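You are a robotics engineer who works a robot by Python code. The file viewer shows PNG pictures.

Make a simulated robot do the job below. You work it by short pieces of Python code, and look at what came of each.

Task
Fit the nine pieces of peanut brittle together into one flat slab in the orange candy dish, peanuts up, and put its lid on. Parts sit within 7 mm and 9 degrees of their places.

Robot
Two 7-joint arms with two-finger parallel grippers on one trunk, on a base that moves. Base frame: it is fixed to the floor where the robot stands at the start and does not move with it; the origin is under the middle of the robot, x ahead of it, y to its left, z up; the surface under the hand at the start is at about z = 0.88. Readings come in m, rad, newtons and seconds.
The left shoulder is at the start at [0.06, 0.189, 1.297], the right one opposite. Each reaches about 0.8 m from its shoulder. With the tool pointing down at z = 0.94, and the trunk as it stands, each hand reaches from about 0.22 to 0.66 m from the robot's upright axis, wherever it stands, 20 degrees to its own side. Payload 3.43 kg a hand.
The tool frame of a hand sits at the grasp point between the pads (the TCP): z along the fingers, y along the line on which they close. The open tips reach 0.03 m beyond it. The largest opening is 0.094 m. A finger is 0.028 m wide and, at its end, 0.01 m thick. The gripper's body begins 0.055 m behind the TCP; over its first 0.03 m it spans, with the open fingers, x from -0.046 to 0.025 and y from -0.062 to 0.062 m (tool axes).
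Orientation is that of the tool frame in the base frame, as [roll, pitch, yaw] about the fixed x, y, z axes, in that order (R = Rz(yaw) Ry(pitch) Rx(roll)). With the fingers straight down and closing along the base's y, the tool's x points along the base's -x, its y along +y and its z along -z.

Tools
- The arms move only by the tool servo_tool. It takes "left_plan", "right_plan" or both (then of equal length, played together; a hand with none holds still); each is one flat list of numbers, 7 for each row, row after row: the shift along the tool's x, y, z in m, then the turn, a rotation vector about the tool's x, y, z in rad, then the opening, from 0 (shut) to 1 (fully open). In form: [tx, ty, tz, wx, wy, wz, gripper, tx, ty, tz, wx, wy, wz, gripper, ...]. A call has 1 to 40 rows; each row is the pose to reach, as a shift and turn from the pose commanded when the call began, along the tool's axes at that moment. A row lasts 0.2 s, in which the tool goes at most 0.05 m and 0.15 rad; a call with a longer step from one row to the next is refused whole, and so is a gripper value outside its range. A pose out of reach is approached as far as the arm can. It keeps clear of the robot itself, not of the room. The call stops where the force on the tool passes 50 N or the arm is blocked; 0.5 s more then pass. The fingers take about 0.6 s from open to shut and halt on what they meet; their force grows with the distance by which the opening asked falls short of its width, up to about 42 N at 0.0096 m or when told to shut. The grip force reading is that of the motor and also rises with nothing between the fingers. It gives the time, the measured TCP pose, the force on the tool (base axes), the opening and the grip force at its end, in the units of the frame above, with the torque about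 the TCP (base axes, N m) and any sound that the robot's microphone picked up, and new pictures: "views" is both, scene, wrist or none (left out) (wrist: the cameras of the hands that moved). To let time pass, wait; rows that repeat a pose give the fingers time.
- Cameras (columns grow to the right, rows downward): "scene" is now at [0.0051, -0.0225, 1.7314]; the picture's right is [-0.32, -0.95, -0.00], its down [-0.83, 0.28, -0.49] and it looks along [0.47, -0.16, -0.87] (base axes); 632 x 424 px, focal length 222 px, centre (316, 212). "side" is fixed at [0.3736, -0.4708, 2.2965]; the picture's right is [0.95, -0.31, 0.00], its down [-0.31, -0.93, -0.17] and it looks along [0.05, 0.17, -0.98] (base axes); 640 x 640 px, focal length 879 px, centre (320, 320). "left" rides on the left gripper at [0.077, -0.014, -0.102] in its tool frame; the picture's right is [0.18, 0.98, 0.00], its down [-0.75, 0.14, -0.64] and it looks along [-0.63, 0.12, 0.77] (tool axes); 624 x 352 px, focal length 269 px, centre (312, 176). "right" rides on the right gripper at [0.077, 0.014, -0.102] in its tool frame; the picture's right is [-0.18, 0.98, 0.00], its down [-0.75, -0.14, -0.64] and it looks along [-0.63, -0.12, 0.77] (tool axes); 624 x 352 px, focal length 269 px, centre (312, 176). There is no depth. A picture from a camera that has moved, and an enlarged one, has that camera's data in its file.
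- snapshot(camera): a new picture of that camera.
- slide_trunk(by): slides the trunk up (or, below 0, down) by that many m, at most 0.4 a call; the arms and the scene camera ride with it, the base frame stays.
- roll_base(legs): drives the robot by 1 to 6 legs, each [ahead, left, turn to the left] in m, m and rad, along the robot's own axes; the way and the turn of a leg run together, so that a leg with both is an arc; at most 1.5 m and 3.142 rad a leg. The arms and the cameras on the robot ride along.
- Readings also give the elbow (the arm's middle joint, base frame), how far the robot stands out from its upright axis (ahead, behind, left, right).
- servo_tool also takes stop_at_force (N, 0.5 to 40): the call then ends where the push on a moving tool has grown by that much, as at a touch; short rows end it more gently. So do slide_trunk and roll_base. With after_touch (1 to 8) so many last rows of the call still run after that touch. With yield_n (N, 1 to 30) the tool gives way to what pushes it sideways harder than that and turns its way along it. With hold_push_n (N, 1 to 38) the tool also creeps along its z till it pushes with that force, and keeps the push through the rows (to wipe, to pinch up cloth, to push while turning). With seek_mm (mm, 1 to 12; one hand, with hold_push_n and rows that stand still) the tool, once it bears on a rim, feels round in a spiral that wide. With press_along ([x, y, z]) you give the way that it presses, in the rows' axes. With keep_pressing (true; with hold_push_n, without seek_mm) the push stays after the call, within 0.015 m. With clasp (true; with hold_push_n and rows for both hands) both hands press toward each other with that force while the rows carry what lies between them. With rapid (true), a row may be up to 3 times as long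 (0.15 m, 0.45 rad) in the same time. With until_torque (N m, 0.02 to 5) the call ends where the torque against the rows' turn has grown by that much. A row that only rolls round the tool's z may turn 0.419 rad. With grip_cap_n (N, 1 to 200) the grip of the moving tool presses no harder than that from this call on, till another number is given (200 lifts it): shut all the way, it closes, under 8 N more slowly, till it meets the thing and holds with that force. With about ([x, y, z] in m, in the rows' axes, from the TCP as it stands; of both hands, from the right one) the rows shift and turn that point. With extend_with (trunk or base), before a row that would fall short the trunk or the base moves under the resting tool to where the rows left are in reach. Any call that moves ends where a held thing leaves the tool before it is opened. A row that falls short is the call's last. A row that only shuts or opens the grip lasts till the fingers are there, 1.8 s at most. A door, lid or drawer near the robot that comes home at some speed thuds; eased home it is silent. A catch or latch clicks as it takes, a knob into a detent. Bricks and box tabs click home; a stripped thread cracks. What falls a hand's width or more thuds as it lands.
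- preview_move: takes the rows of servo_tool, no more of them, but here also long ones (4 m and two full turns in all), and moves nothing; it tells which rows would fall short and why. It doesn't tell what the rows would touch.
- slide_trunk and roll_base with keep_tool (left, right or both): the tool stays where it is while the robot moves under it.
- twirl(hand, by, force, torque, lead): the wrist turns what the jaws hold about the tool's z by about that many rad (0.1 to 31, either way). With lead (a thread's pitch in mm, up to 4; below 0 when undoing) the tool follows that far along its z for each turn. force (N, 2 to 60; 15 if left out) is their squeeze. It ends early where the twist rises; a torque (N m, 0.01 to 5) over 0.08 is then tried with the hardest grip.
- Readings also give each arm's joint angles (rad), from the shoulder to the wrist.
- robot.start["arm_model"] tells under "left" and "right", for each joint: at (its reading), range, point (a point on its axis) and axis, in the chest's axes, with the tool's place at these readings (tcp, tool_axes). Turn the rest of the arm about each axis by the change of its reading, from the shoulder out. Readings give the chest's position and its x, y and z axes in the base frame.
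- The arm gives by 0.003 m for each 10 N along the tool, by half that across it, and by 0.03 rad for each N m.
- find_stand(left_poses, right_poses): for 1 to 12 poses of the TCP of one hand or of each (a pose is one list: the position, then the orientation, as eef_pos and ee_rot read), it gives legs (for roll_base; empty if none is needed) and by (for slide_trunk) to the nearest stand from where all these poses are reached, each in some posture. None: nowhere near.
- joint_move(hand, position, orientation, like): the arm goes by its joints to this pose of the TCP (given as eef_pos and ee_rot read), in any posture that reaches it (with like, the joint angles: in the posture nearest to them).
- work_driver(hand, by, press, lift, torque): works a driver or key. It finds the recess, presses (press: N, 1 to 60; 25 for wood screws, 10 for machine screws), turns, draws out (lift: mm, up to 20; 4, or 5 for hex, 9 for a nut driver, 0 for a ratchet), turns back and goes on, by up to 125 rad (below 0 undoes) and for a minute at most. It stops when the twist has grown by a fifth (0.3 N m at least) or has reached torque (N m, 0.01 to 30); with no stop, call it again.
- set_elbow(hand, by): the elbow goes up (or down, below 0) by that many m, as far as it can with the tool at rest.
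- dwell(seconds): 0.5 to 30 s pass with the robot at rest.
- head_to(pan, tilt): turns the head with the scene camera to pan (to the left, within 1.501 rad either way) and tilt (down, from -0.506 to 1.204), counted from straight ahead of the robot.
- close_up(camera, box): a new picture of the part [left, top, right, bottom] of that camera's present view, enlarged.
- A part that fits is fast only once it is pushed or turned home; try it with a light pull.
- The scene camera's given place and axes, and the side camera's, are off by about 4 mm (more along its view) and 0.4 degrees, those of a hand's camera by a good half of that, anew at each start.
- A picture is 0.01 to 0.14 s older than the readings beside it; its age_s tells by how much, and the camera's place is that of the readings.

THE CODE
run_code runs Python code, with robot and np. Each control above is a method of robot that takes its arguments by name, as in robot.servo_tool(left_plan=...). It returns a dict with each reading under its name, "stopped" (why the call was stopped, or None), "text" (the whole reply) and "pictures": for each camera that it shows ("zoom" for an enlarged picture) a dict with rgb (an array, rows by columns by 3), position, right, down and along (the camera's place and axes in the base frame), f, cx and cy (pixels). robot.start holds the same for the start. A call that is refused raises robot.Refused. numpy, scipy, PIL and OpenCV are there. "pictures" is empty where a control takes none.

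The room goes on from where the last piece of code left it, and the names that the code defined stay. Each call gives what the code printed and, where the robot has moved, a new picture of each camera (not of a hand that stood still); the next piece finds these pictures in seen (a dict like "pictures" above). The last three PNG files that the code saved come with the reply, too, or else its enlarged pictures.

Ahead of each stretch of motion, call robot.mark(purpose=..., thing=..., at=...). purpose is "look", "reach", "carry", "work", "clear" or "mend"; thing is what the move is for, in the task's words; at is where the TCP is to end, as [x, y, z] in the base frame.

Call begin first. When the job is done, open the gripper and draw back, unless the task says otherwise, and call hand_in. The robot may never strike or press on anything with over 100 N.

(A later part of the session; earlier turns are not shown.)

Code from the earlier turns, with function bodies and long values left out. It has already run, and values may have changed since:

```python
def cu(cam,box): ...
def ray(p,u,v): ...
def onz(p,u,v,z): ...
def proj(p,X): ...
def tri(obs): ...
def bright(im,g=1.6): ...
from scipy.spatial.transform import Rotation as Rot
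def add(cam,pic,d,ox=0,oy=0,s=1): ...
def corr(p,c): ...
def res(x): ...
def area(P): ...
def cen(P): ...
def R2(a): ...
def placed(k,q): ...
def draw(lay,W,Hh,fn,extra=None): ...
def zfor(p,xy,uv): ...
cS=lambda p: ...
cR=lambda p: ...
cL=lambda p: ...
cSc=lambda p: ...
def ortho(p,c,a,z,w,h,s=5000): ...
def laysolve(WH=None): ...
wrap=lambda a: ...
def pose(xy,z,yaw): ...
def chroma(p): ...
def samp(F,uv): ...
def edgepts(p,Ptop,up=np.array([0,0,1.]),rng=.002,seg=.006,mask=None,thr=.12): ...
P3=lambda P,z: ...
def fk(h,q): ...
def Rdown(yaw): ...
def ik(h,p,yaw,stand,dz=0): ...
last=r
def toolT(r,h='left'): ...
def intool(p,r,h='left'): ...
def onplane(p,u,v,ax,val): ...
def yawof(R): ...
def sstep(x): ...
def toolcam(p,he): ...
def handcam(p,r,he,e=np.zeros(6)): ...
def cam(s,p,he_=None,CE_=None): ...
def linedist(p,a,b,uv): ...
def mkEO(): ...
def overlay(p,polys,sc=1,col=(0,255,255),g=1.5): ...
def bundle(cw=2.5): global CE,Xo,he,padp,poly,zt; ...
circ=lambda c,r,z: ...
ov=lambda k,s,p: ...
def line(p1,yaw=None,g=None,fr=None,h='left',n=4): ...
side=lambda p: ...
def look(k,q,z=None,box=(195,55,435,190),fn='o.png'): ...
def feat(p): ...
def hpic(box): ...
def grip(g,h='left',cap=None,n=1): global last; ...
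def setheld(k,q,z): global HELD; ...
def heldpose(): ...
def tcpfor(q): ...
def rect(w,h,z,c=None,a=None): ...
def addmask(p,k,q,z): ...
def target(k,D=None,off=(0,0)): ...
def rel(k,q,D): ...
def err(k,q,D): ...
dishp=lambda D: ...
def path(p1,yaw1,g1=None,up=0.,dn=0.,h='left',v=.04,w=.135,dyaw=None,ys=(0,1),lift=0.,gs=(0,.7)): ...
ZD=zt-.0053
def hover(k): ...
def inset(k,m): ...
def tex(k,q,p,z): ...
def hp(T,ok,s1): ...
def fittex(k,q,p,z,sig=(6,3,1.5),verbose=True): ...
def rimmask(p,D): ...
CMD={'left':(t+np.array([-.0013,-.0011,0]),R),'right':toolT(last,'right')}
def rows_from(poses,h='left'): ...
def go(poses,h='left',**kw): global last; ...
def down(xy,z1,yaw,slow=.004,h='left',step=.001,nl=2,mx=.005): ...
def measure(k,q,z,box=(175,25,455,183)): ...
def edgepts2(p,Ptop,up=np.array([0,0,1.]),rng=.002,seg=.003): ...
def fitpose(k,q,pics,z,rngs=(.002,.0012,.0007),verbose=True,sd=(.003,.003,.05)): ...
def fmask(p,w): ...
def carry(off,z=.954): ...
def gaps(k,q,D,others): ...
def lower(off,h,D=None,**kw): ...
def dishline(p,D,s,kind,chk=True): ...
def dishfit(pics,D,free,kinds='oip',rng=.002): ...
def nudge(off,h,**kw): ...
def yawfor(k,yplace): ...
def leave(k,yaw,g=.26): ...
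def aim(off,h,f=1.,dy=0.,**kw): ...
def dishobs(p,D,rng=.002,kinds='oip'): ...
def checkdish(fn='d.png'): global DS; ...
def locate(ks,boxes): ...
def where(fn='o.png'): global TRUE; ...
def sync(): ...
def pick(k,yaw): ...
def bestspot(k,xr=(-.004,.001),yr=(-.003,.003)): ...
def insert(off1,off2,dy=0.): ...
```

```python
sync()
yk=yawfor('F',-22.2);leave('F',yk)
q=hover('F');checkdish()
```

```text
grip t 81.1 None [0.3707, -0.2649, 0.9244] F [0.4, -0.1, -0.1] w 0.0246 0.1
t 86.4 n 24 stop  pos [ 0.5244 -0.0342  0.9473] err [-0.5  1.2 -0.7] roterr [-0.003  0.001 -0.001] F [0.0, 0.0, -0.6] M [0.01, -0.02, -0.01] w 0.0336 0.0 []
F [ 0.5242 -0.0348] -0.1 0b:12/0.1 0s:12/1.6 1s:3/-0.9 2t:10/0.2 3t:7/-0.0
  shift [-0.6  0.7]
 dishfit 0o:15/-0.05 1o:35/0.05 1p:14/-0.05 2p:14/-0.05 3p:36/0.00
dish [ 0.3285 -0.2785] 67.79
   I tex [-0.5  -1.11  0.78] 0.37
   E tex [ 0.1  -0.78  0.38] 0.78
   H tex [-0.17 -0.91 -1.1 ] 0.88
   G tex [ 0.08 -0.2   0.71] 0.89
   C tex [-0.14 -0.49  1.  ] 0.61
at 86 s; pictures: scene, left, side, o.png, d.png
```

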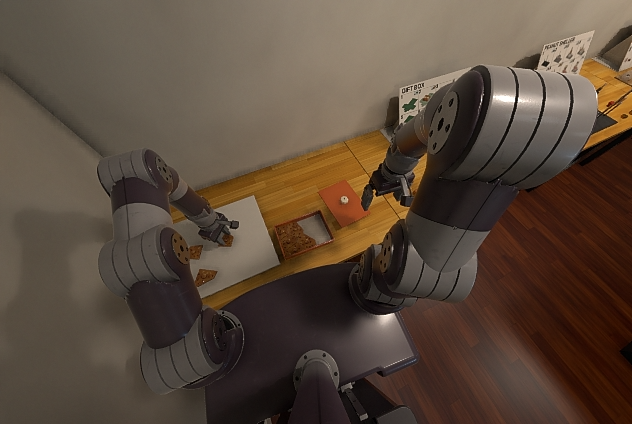

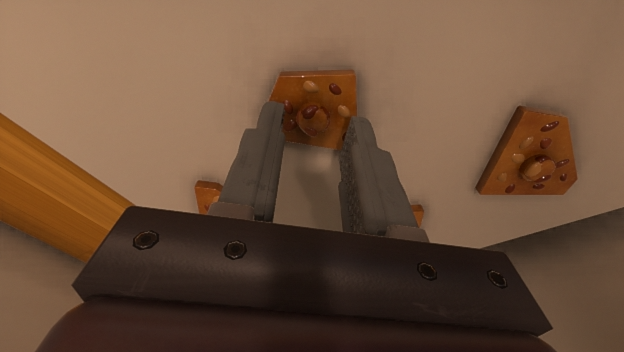

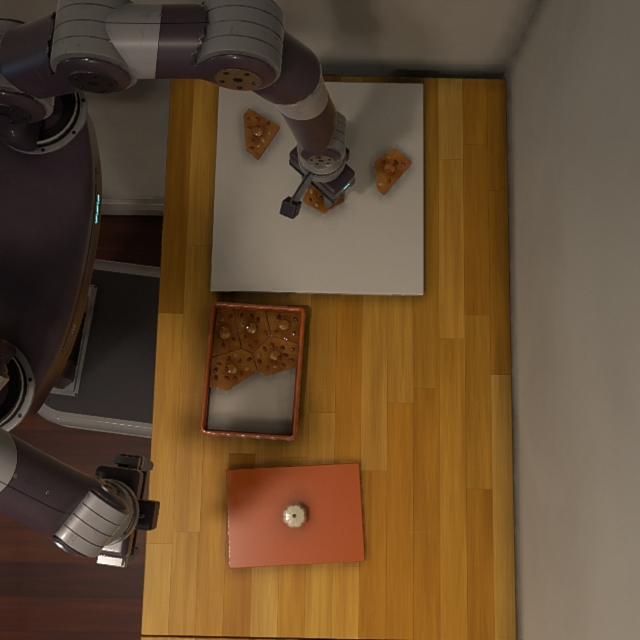

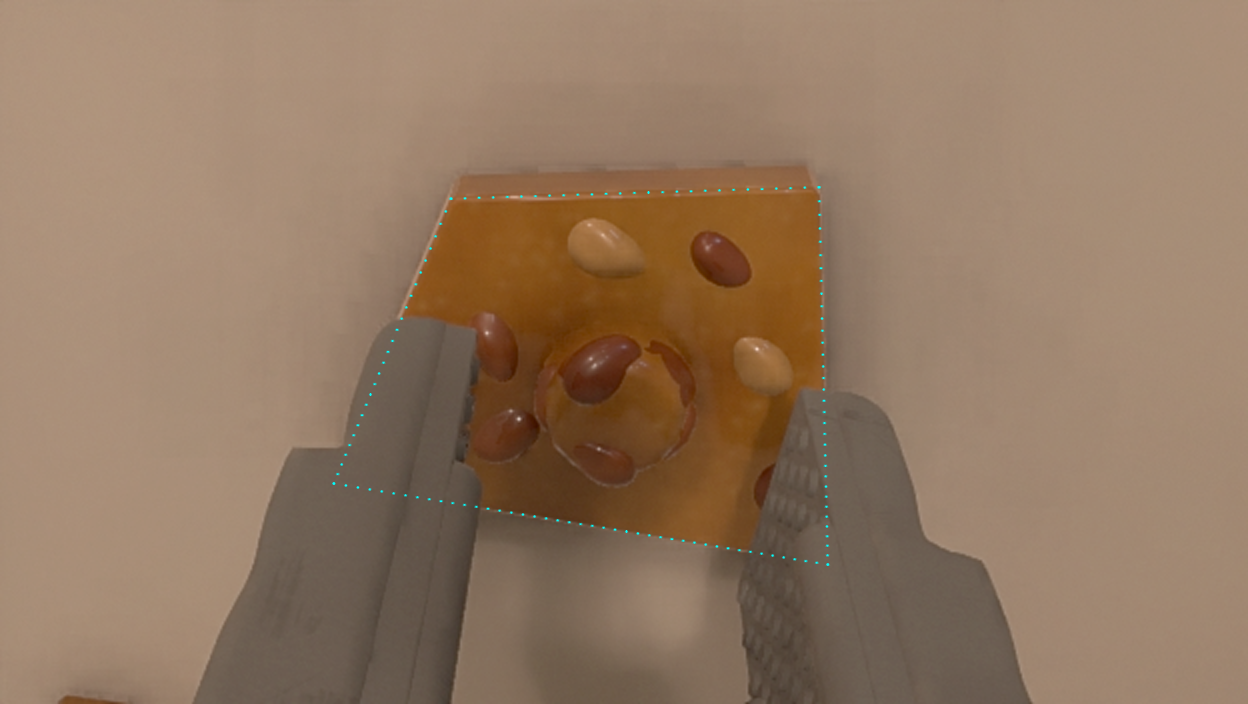

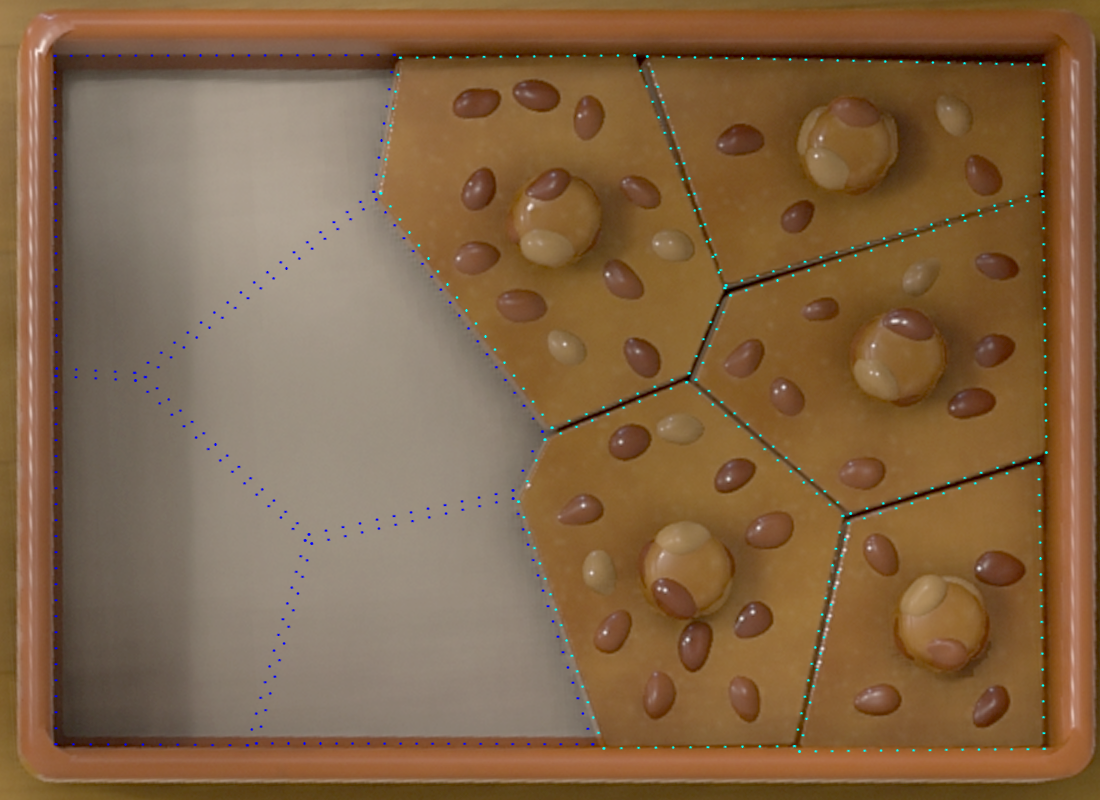

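```python
pick('F',yk)
carry((-.003,.002));where()
```

```text
F [ 0.5242 -0.0348] -0.1 0b:12/0.0 0s:12/1.4 1s:3/-0.8 2t:11/0.3 3t:7/0.0
corr [ 0.5 -0.9  0.5  0.1  0.   1.6] true [ 0.5249 -0.0351  0.9478] dz 0.0494 A0t:5/-0.1 A1t:35/-0.0 A2b:8/-0.3 A2s:7/-1.6 A3b:38/0.5 A3s:9/-0.8 A4t:19/0.0 D1b:9/0.2 D1s:1/0.6 D2t:7/-0.1 F0b:29/-0.3 F0s:29/1.2 F1s:6/-1.3 F2t:47/0.1 F3t:14/0.0
t 88.8 n 7 stop  pos [ 0.524  -0.0337  0.9298] err [-0.9  1.7 -0.4] roterr [-0.003 -0.002 -0.003] F [0.0, -0.7, -0.2] M [0.01, -0.02, 0.03] w 0.0336 0.1 []
F [ 0.524  -0.0342] -0.1 0b:12/0.0 0s:12/1.5 1s:1/-0.7 2t:10/0.7 3t:4/0.1
knob in hand frame [-0.2 -0.4]
corr [ 0.6 -1.7  1.3  0.3  0.9  0.9] true [ 0.5246 -0.0354  0.9311] dz 0.0327 A0t:4/-0.3 A1t:32/0.2 A2b:12/-0.1 A2s:16/-1.7 A3b:36/0.6 A3s:6/-0.8 A4t:19/0.1 B4t:1/0.1 D1b:3/0.1 D1s:1/0.6 D2t:1/-0.6 F0b:28/-0.5 F0s:28/1.0 F1s:2/-1.9 F2t:40/-0.0 F3t:8/-0.1
grip t 90.0 None [0.5227, -0.0338, 0.9301] F [-0.6, 0.7, -0.1] w 0.0173 14.0
F [ 0.5235 -0.0331] -0.1 0b:12/-0.6 0s:12/0.6 1s:4/-2.2 2t:2/-0.4 3t:4/-0.2
held F [1.01 0.25] -28.53 0.0327
every row is in reach
t 94.1 n 15 stop  pos [ 0.3602 -0.3212  0.9548] err [0.6 0.6 0.8] roterr [ 0.001 -0.002 -0.002] F [-0.5, 0.3, 0.7] M [0.0, 0.03, -0.04] w 0.0173 14.2 []
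corr [-0.2 -1.1  0.4  0.3  0.1 -0.1] 2o:12/-1.0 2p:13/1.3 3o:27/-1.1 C3s:3/3.0 G1s:4/-2.1 [('E', [0.6, 0.1]), ('G', [-0.6, 0.2]), ('C', [-0.1, 0.6])]
over floor 29.0 29.4 err seen [-3.27  1.51 -0.11] err read [-2.2   1.69 -0.1 ] true-cmd [ 0.3 -0.5  1.1]
gaps seen {'C': [4.5, 3.4], 'wall0': [2.9, 2.6]}
at 94 s; pictures: scene, left, side, g.png, o.png
```

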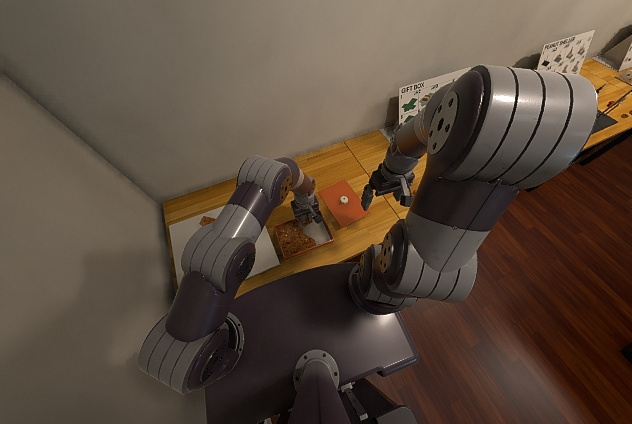

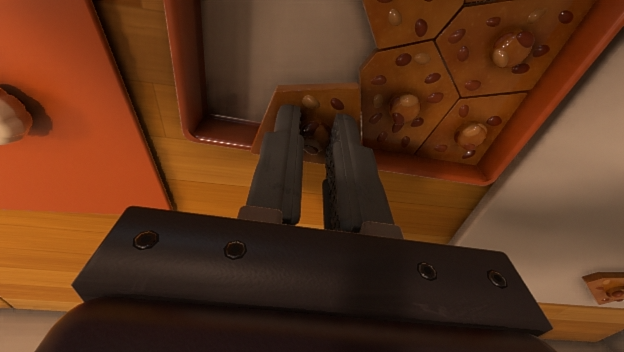

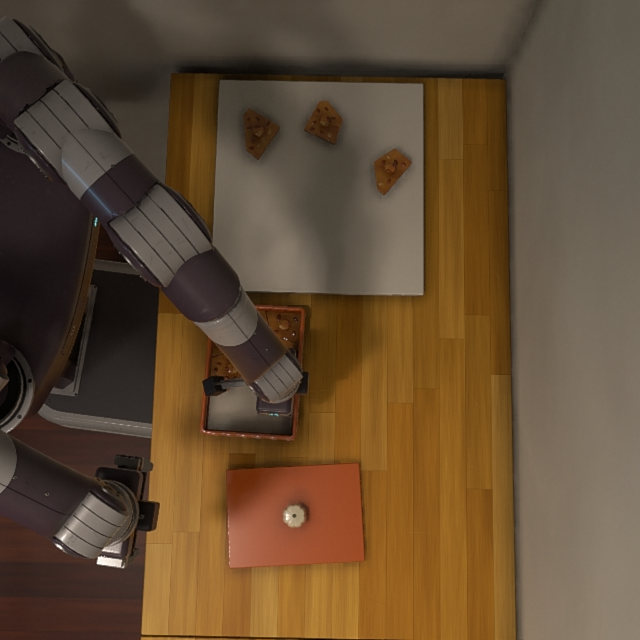

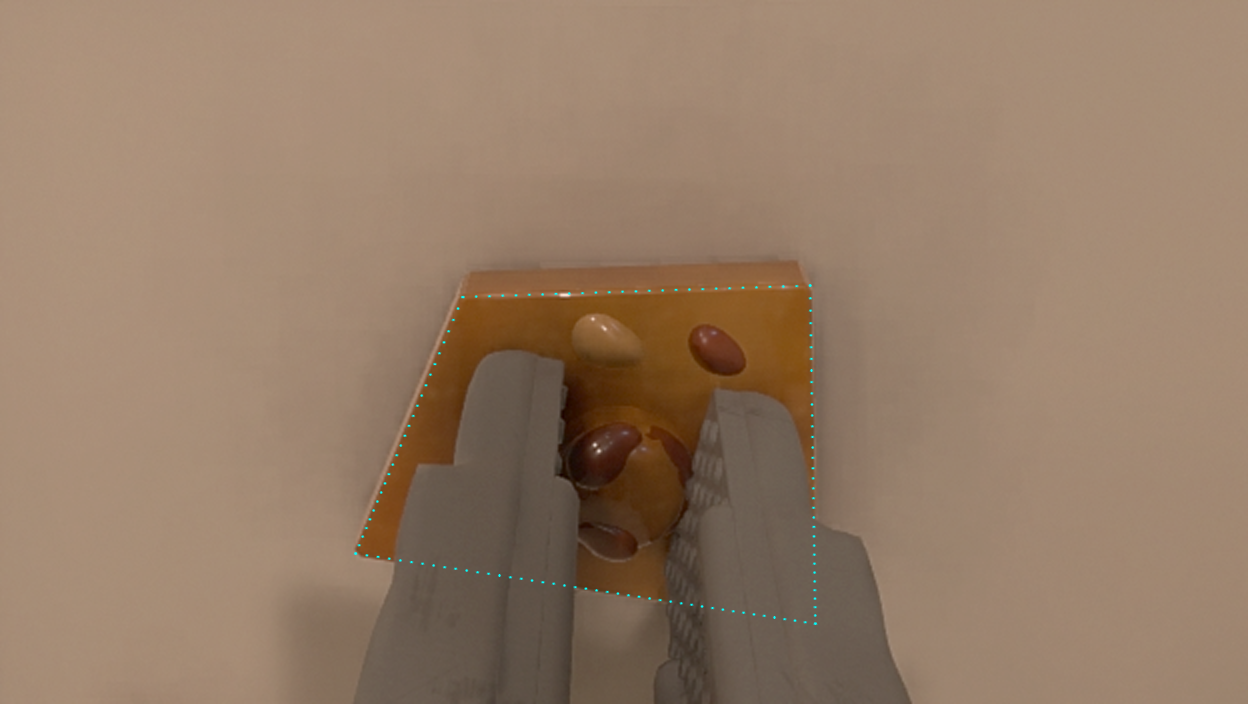

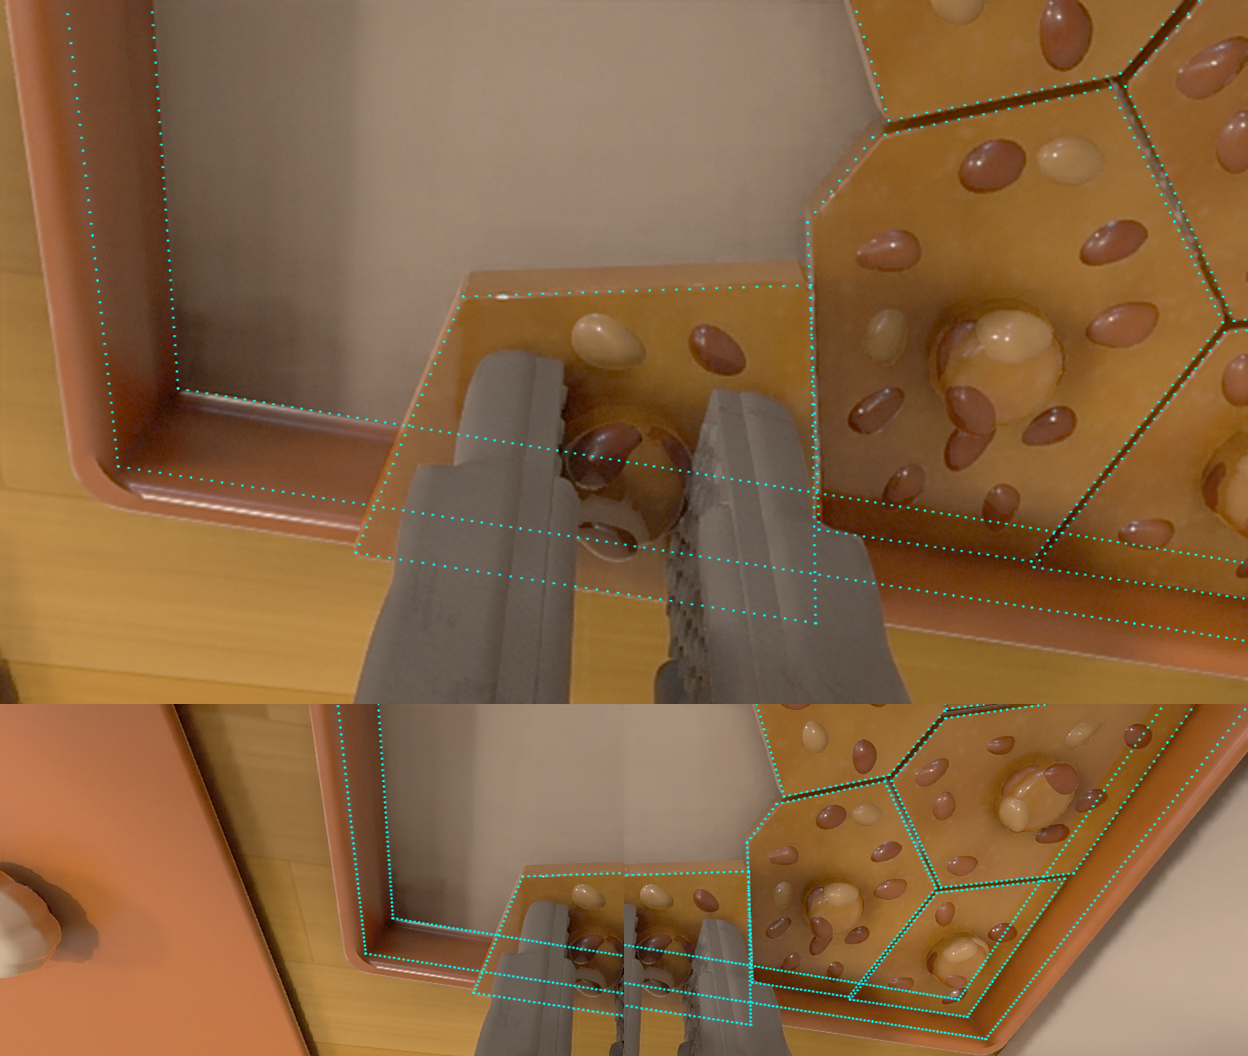

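```python
def insert(off1,off2,dy=0.):
    t,R=toolT(last);c,Rc=CMD['left'];d=c-t-TRUE[:3];h0=t[2]+TRUE[2]-HELD['dz']-ZD;k=HELD['k']
    hs=[h0-(.0007 if h0<.014 else .004)]
    while hs[-1]>-.0016:
        h=hs[-1];hs.append(h-(.005 if h>.013 else .003 if h0>.014 and h>.007 else .0012 if h>.0065 else .0015 if h>.003 else .001))
    ps=[]
    for h in hs:
        f=np.clip((.0065-h)/.004,0,1);xy,y=tcpfor(target(k,DS,np.array(off1)*(1-f)+f*np.array(off2)))
        ps.append((np.r_[xy,ZD+HELD['dz']+h]+d,Rot.from_euler('z',wrap(y+dy-yawof(R)-TRUE[5])).as_matrix()@Rc,0))
    go(ps,stop_at_force=2.5)
insert((-.0015,.001),(.0005,-.0003),np.radians(.1));where()
```

```text
t 97.3 n 12 stop stopped in row 12 (left hand): the force on the tool changed by as muc pos [ 0.3633 -0.3185  0.9246] err [0.5 0.4 0. ] roterr [0.002 0.    0.002] F [0.0, 0.0, -0.5] M [-0.05, 0.0, -0.01] w 0.0173 13.7 []
corr [ 0.7 -0.9  0.5  1.  -0.6  0.3] 2o:8/-2.8 2p:13/0.8 3p:3/-3.1 C3s:2/3.4 G1s:5/-2.0 [('I', [0.9, 0.4]), ('E', [0.2, -0.1]), ('G', [-1.1, 0.3]), ('C', [-0.4, 0.2])]
over floor -1.2 -0.7 err seen [ 0.92 -1.13  0.32] err read [ 1.48 -0.16  0.3 ] true-cmd [ 1.1 -0.5  0.5]
gaps seen {'C': [1.1, 0.4], 'wall0': [0.0, 0.2]}
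at 97 s; pictures: scene, left, side, o.png
```

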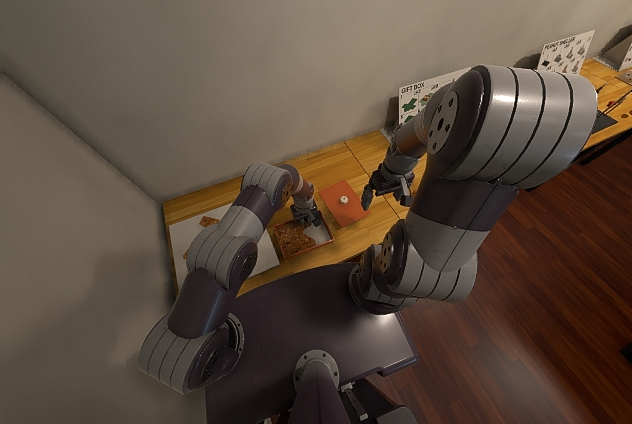

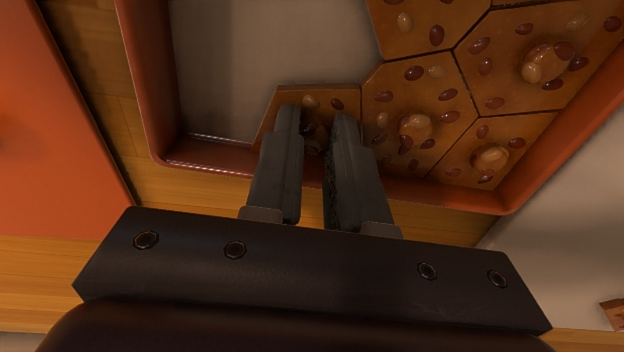

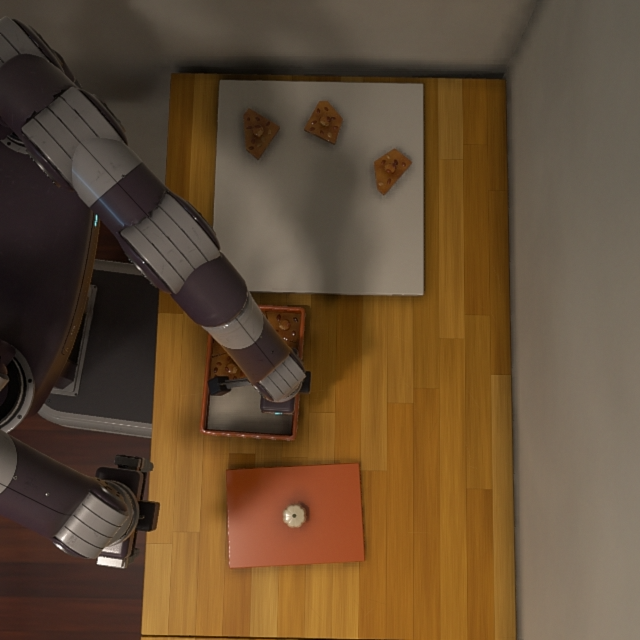

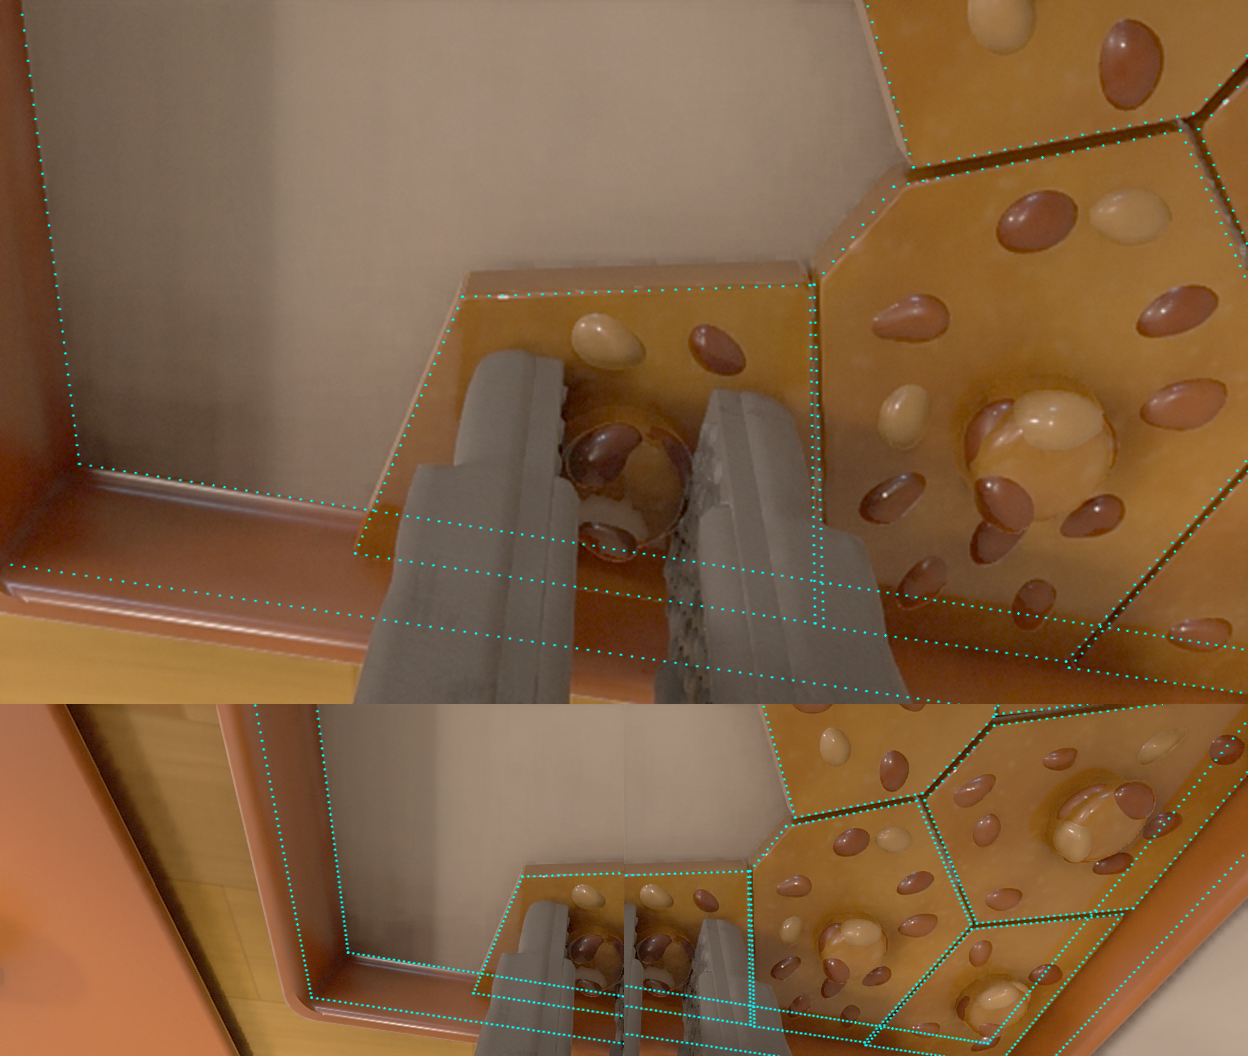

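```python
sync()
yk=yawfor('D',-112.2);leave('D',yk)
q=hover('D');checkdish()
```

```text
grip t 98.0 None [0.3632, -0.3178, 0.9245] F [-1.0, 0.3, 0.2] w 0.0243 0.0
t 102.4 n 17 stop  pos [ 0.6462 -0.0272  0.9481] err [-1.6  0.9  0.1] roterr [-0.003  0.    -0.   ] F [0.2, -0.1, -0.6] M [-0.01, 0.0, 0.01] w 0.0321 0.1 []
D [ 0.6473 -0.0274] -0.0 0b:12/-0.0 0s:11/1.7 2t:9/-1.0 3t:3/0.4 4b:13/-0.1 4s:13/-0.8
  shift [-0.5  0.7]
 dishfit 0o:15/-0.05 1o:35/0.10 1p:14/0.00 2p:14/-0.05 3p:36/1.48
dish [ 0.3285 -0.2786] 67.79
   I tex [-0.48 -1.06  0.77] 0.37
   E tex [ 0.1  -0.74  0.39] 0.78
   H tex [-0.17 -0.86 -1.08] 0.88
   G tex [ 0.08 -0.15  0.71] 0.88
   C tex [-0.13 -0.43  1.  ] 0.61
   F tex [ 0.65 -0.48  0.85] 0.77
at 102 s; pictures: scene, left, side, o.png, d.png
```

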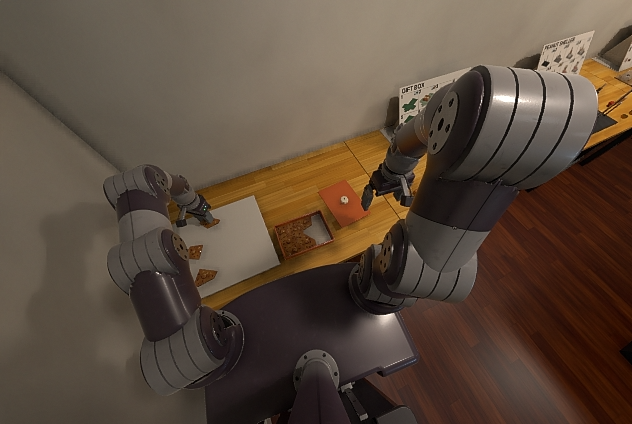

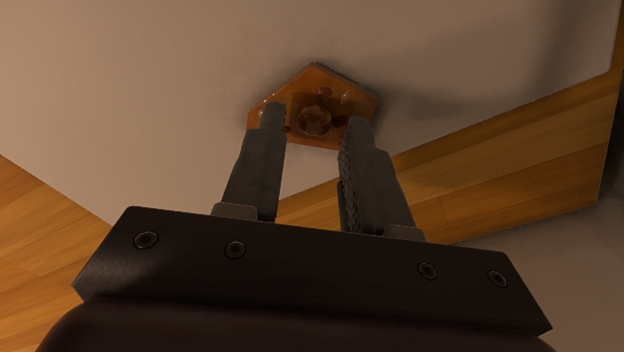

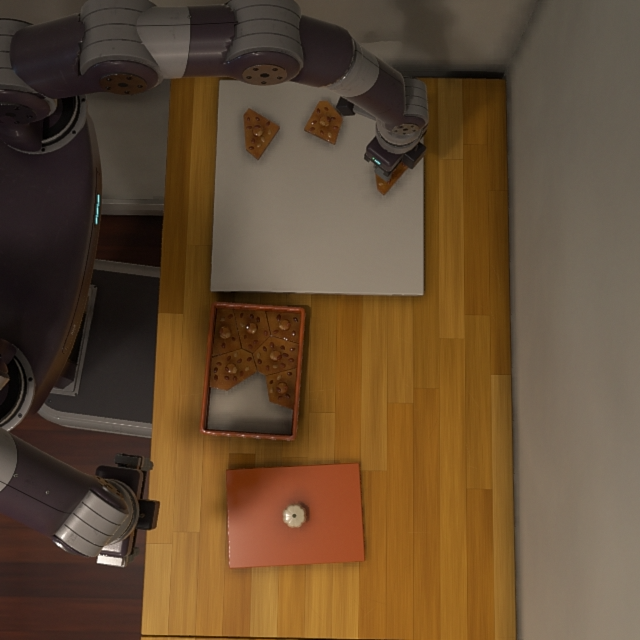

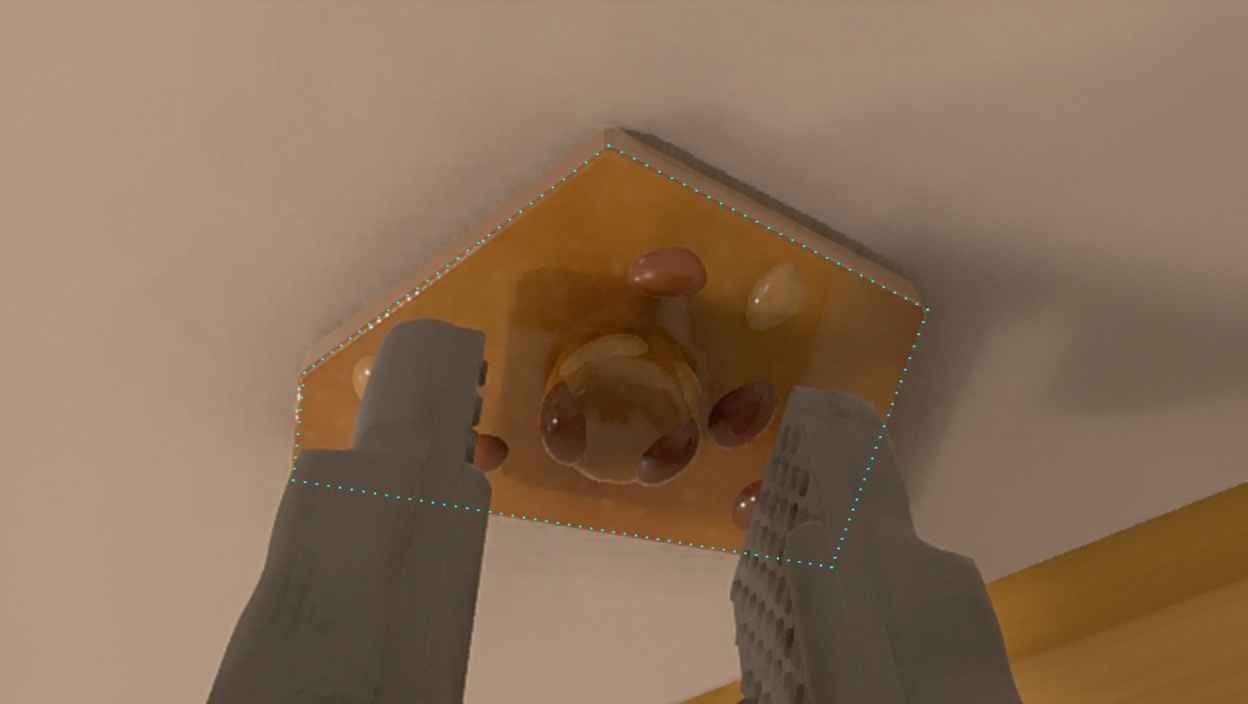

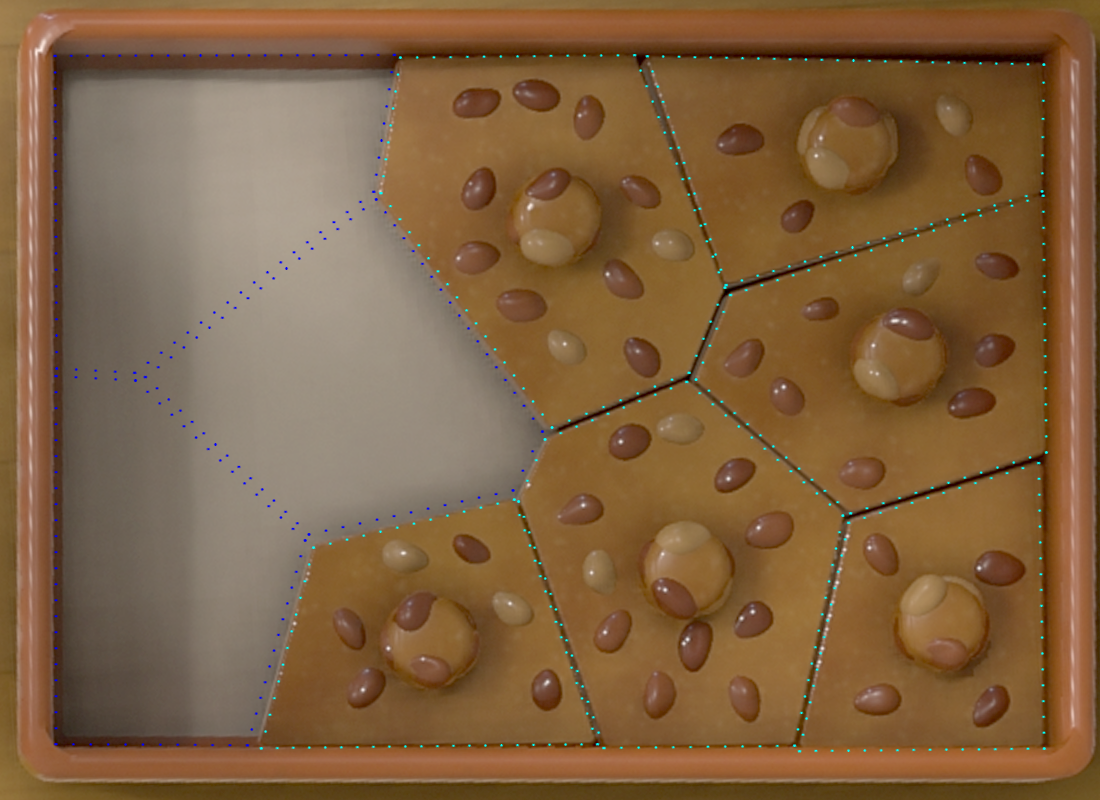

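```python
pick('D',yk)
carry((.0012,.003));where()
```

```text
D [ 0.6474 -0.0275] 0.3 0b:12/-0.3 0s:10/1.2 2t:9/-0.6 3t:3/0.3 4b:13/-0.2 4s:13/-0.8
corr [ 0.7 -1.  -0.9  1.2  0.1 -0.1] true [ 0.6469 -0.0282  0.9472] dz 0.0488 D0b:27/0.0 D0s:24/1.4 D2t:41/-0.0 D3t:5/1.3 D4b:28/-0.1 D4s:28/-0.4
t 104.1 n 6 stop  pos [ 0.6469 -0.027   0.931 ] err [-0.9  1.1  0.8] roterr [-0.003  0.    -0.   ] F [-0.6, 0.3, 0.6] M [0.04, 0.0, -0.04] w 0.0321 0.1 []
D [ 0.6467 -0.0272] 0.0 0b:9/-0.1 0s:5/1.4 2t:8/-0.4 3t:2/1.7 4b:13/-0.2 4s:13/-0.1
knob in hand frame [ 0.1 -0.2]
corr [ 1.1 -1.  -1.   1.5  0.1  0. ] true [ 0.648 -0.028  0.93 ] dz 0.0316 D0b:20/0.2 D0s:12/1.6 D2t:39/-0.0 D3t:5/1.4 D4b:28/-0.3 D4s:28/-0.3
grip t 105.3 None [0.6472, -0.0272, 0.9311] F [-0.8, -0.5, 0.5] w 0.0169 15.1
D [ 0.6474 -0.0272] 0.0 0b:14/0.5 0s:12/1.9 1t:4/-0.3 2t:4/-0.0 3t:4/0.8 4b:13/-0.5 4s:13/-0.3
held D [0.11 0.18] 58.4 0.0316
every row is in reach
t 110.0 n 18 stop  pos [ 0.3311 -0.3623  0.9542] err [ 1.8 -0.3  0.2] roterr [ 0.    -0.004 -0.   ] F [0.5, 0.5, -0.2] M [-0.01, -0.01, -0.01] w 0.0169 15.0 []
corr [-1.2 -0.2 -0.1  0.   0.3  0.1] 1o:6/1.2 1p:5/0.4 2p:10/-0.3 3o:15/-0.3 F0s:5/-0.1 F1t:12/-0.7 [('F', [-0.5, 0.7])]
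over floor 29.5 29.4 err seen [ 0.91  2.24 -0.  ] err read [ 1.57  1.19 -0.01] true-cmd [ 0.3 -0.5  0.1]
gaps seen {'F': [2.5, 1.7], 'wall0': [3.4, 3.2], 'wall3': [2.1, 2.1]}
at 110 s; pictures: scene, left, side, g.png, o.png
```

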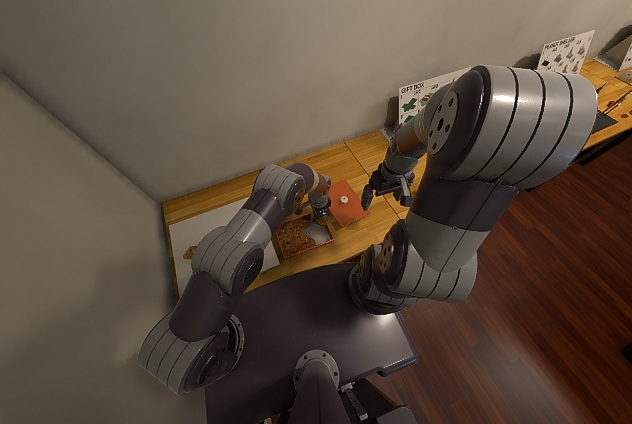

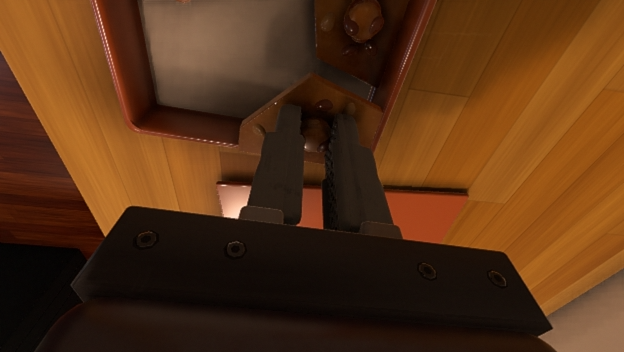

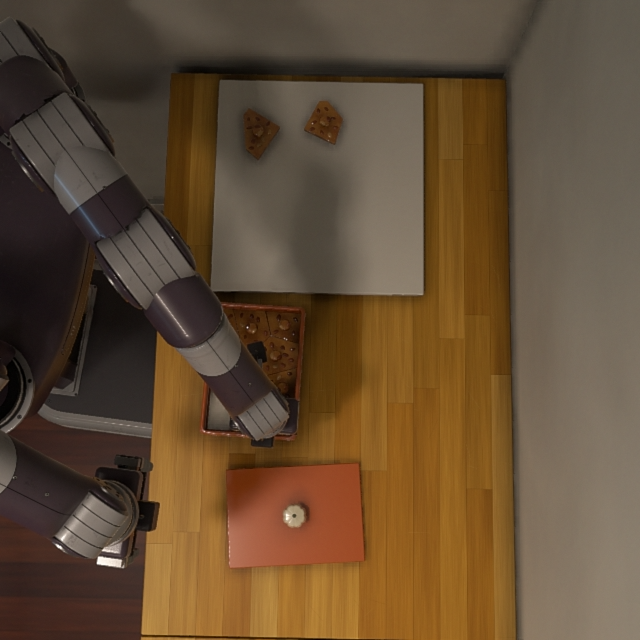

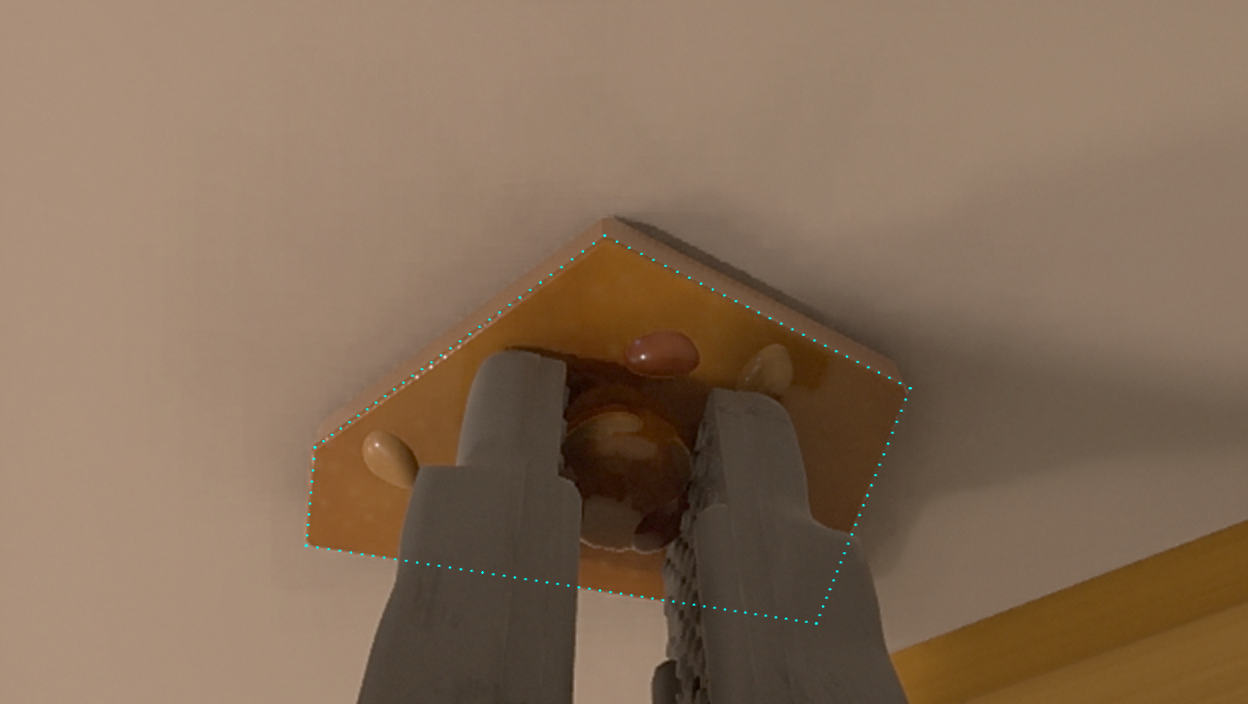

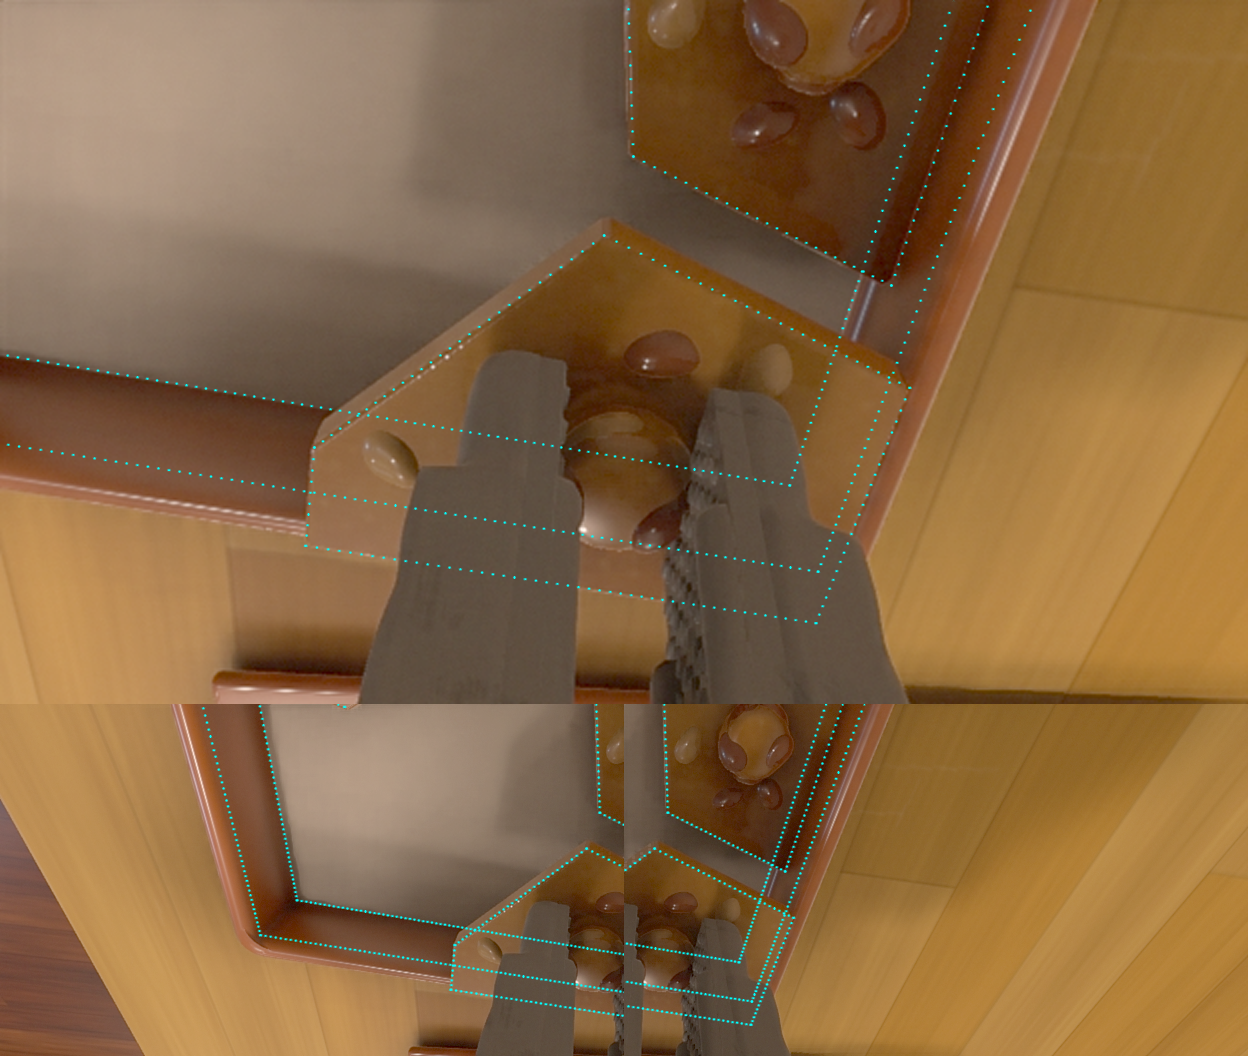

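```python
insert((.0008,.0018),(0,0),np.radians(.0));where()
```

```text
t 113.0 n 12 stop stopped in row 12 (left hand): the force on the tool changed by as muc pos [ 0.3314 -0.3643  0.9242] err [ 0.1 -0.6  0. ] roterr [ 0.001 -0.002 -0.   ] F [-1.1, 0.0, 0.2] M [0.02, 0.02, 0.03] w 0.0169 15.3 []
corr [ 1.  -0.3  0.3  0.1  0.  -0.2] 1p:6/1.3 2p:16/-0.0 3o:20/0.4 F0t:5/0.5 [('F', [0.2, 0.1])]
over floor -0.5 -0.2 err seen [-0.1  -0.88 -0.02] err read [-0.16  0.16 -0.01] true-cmd [ 1.1 -0.8  0.3]
gaps seen {'F': [2.7, 1.9], 'wall0': [0.3, 0.1], 'wall3': [1.1, 1.1]}
at 113 s; pictures: scene, left, side, o.png
```

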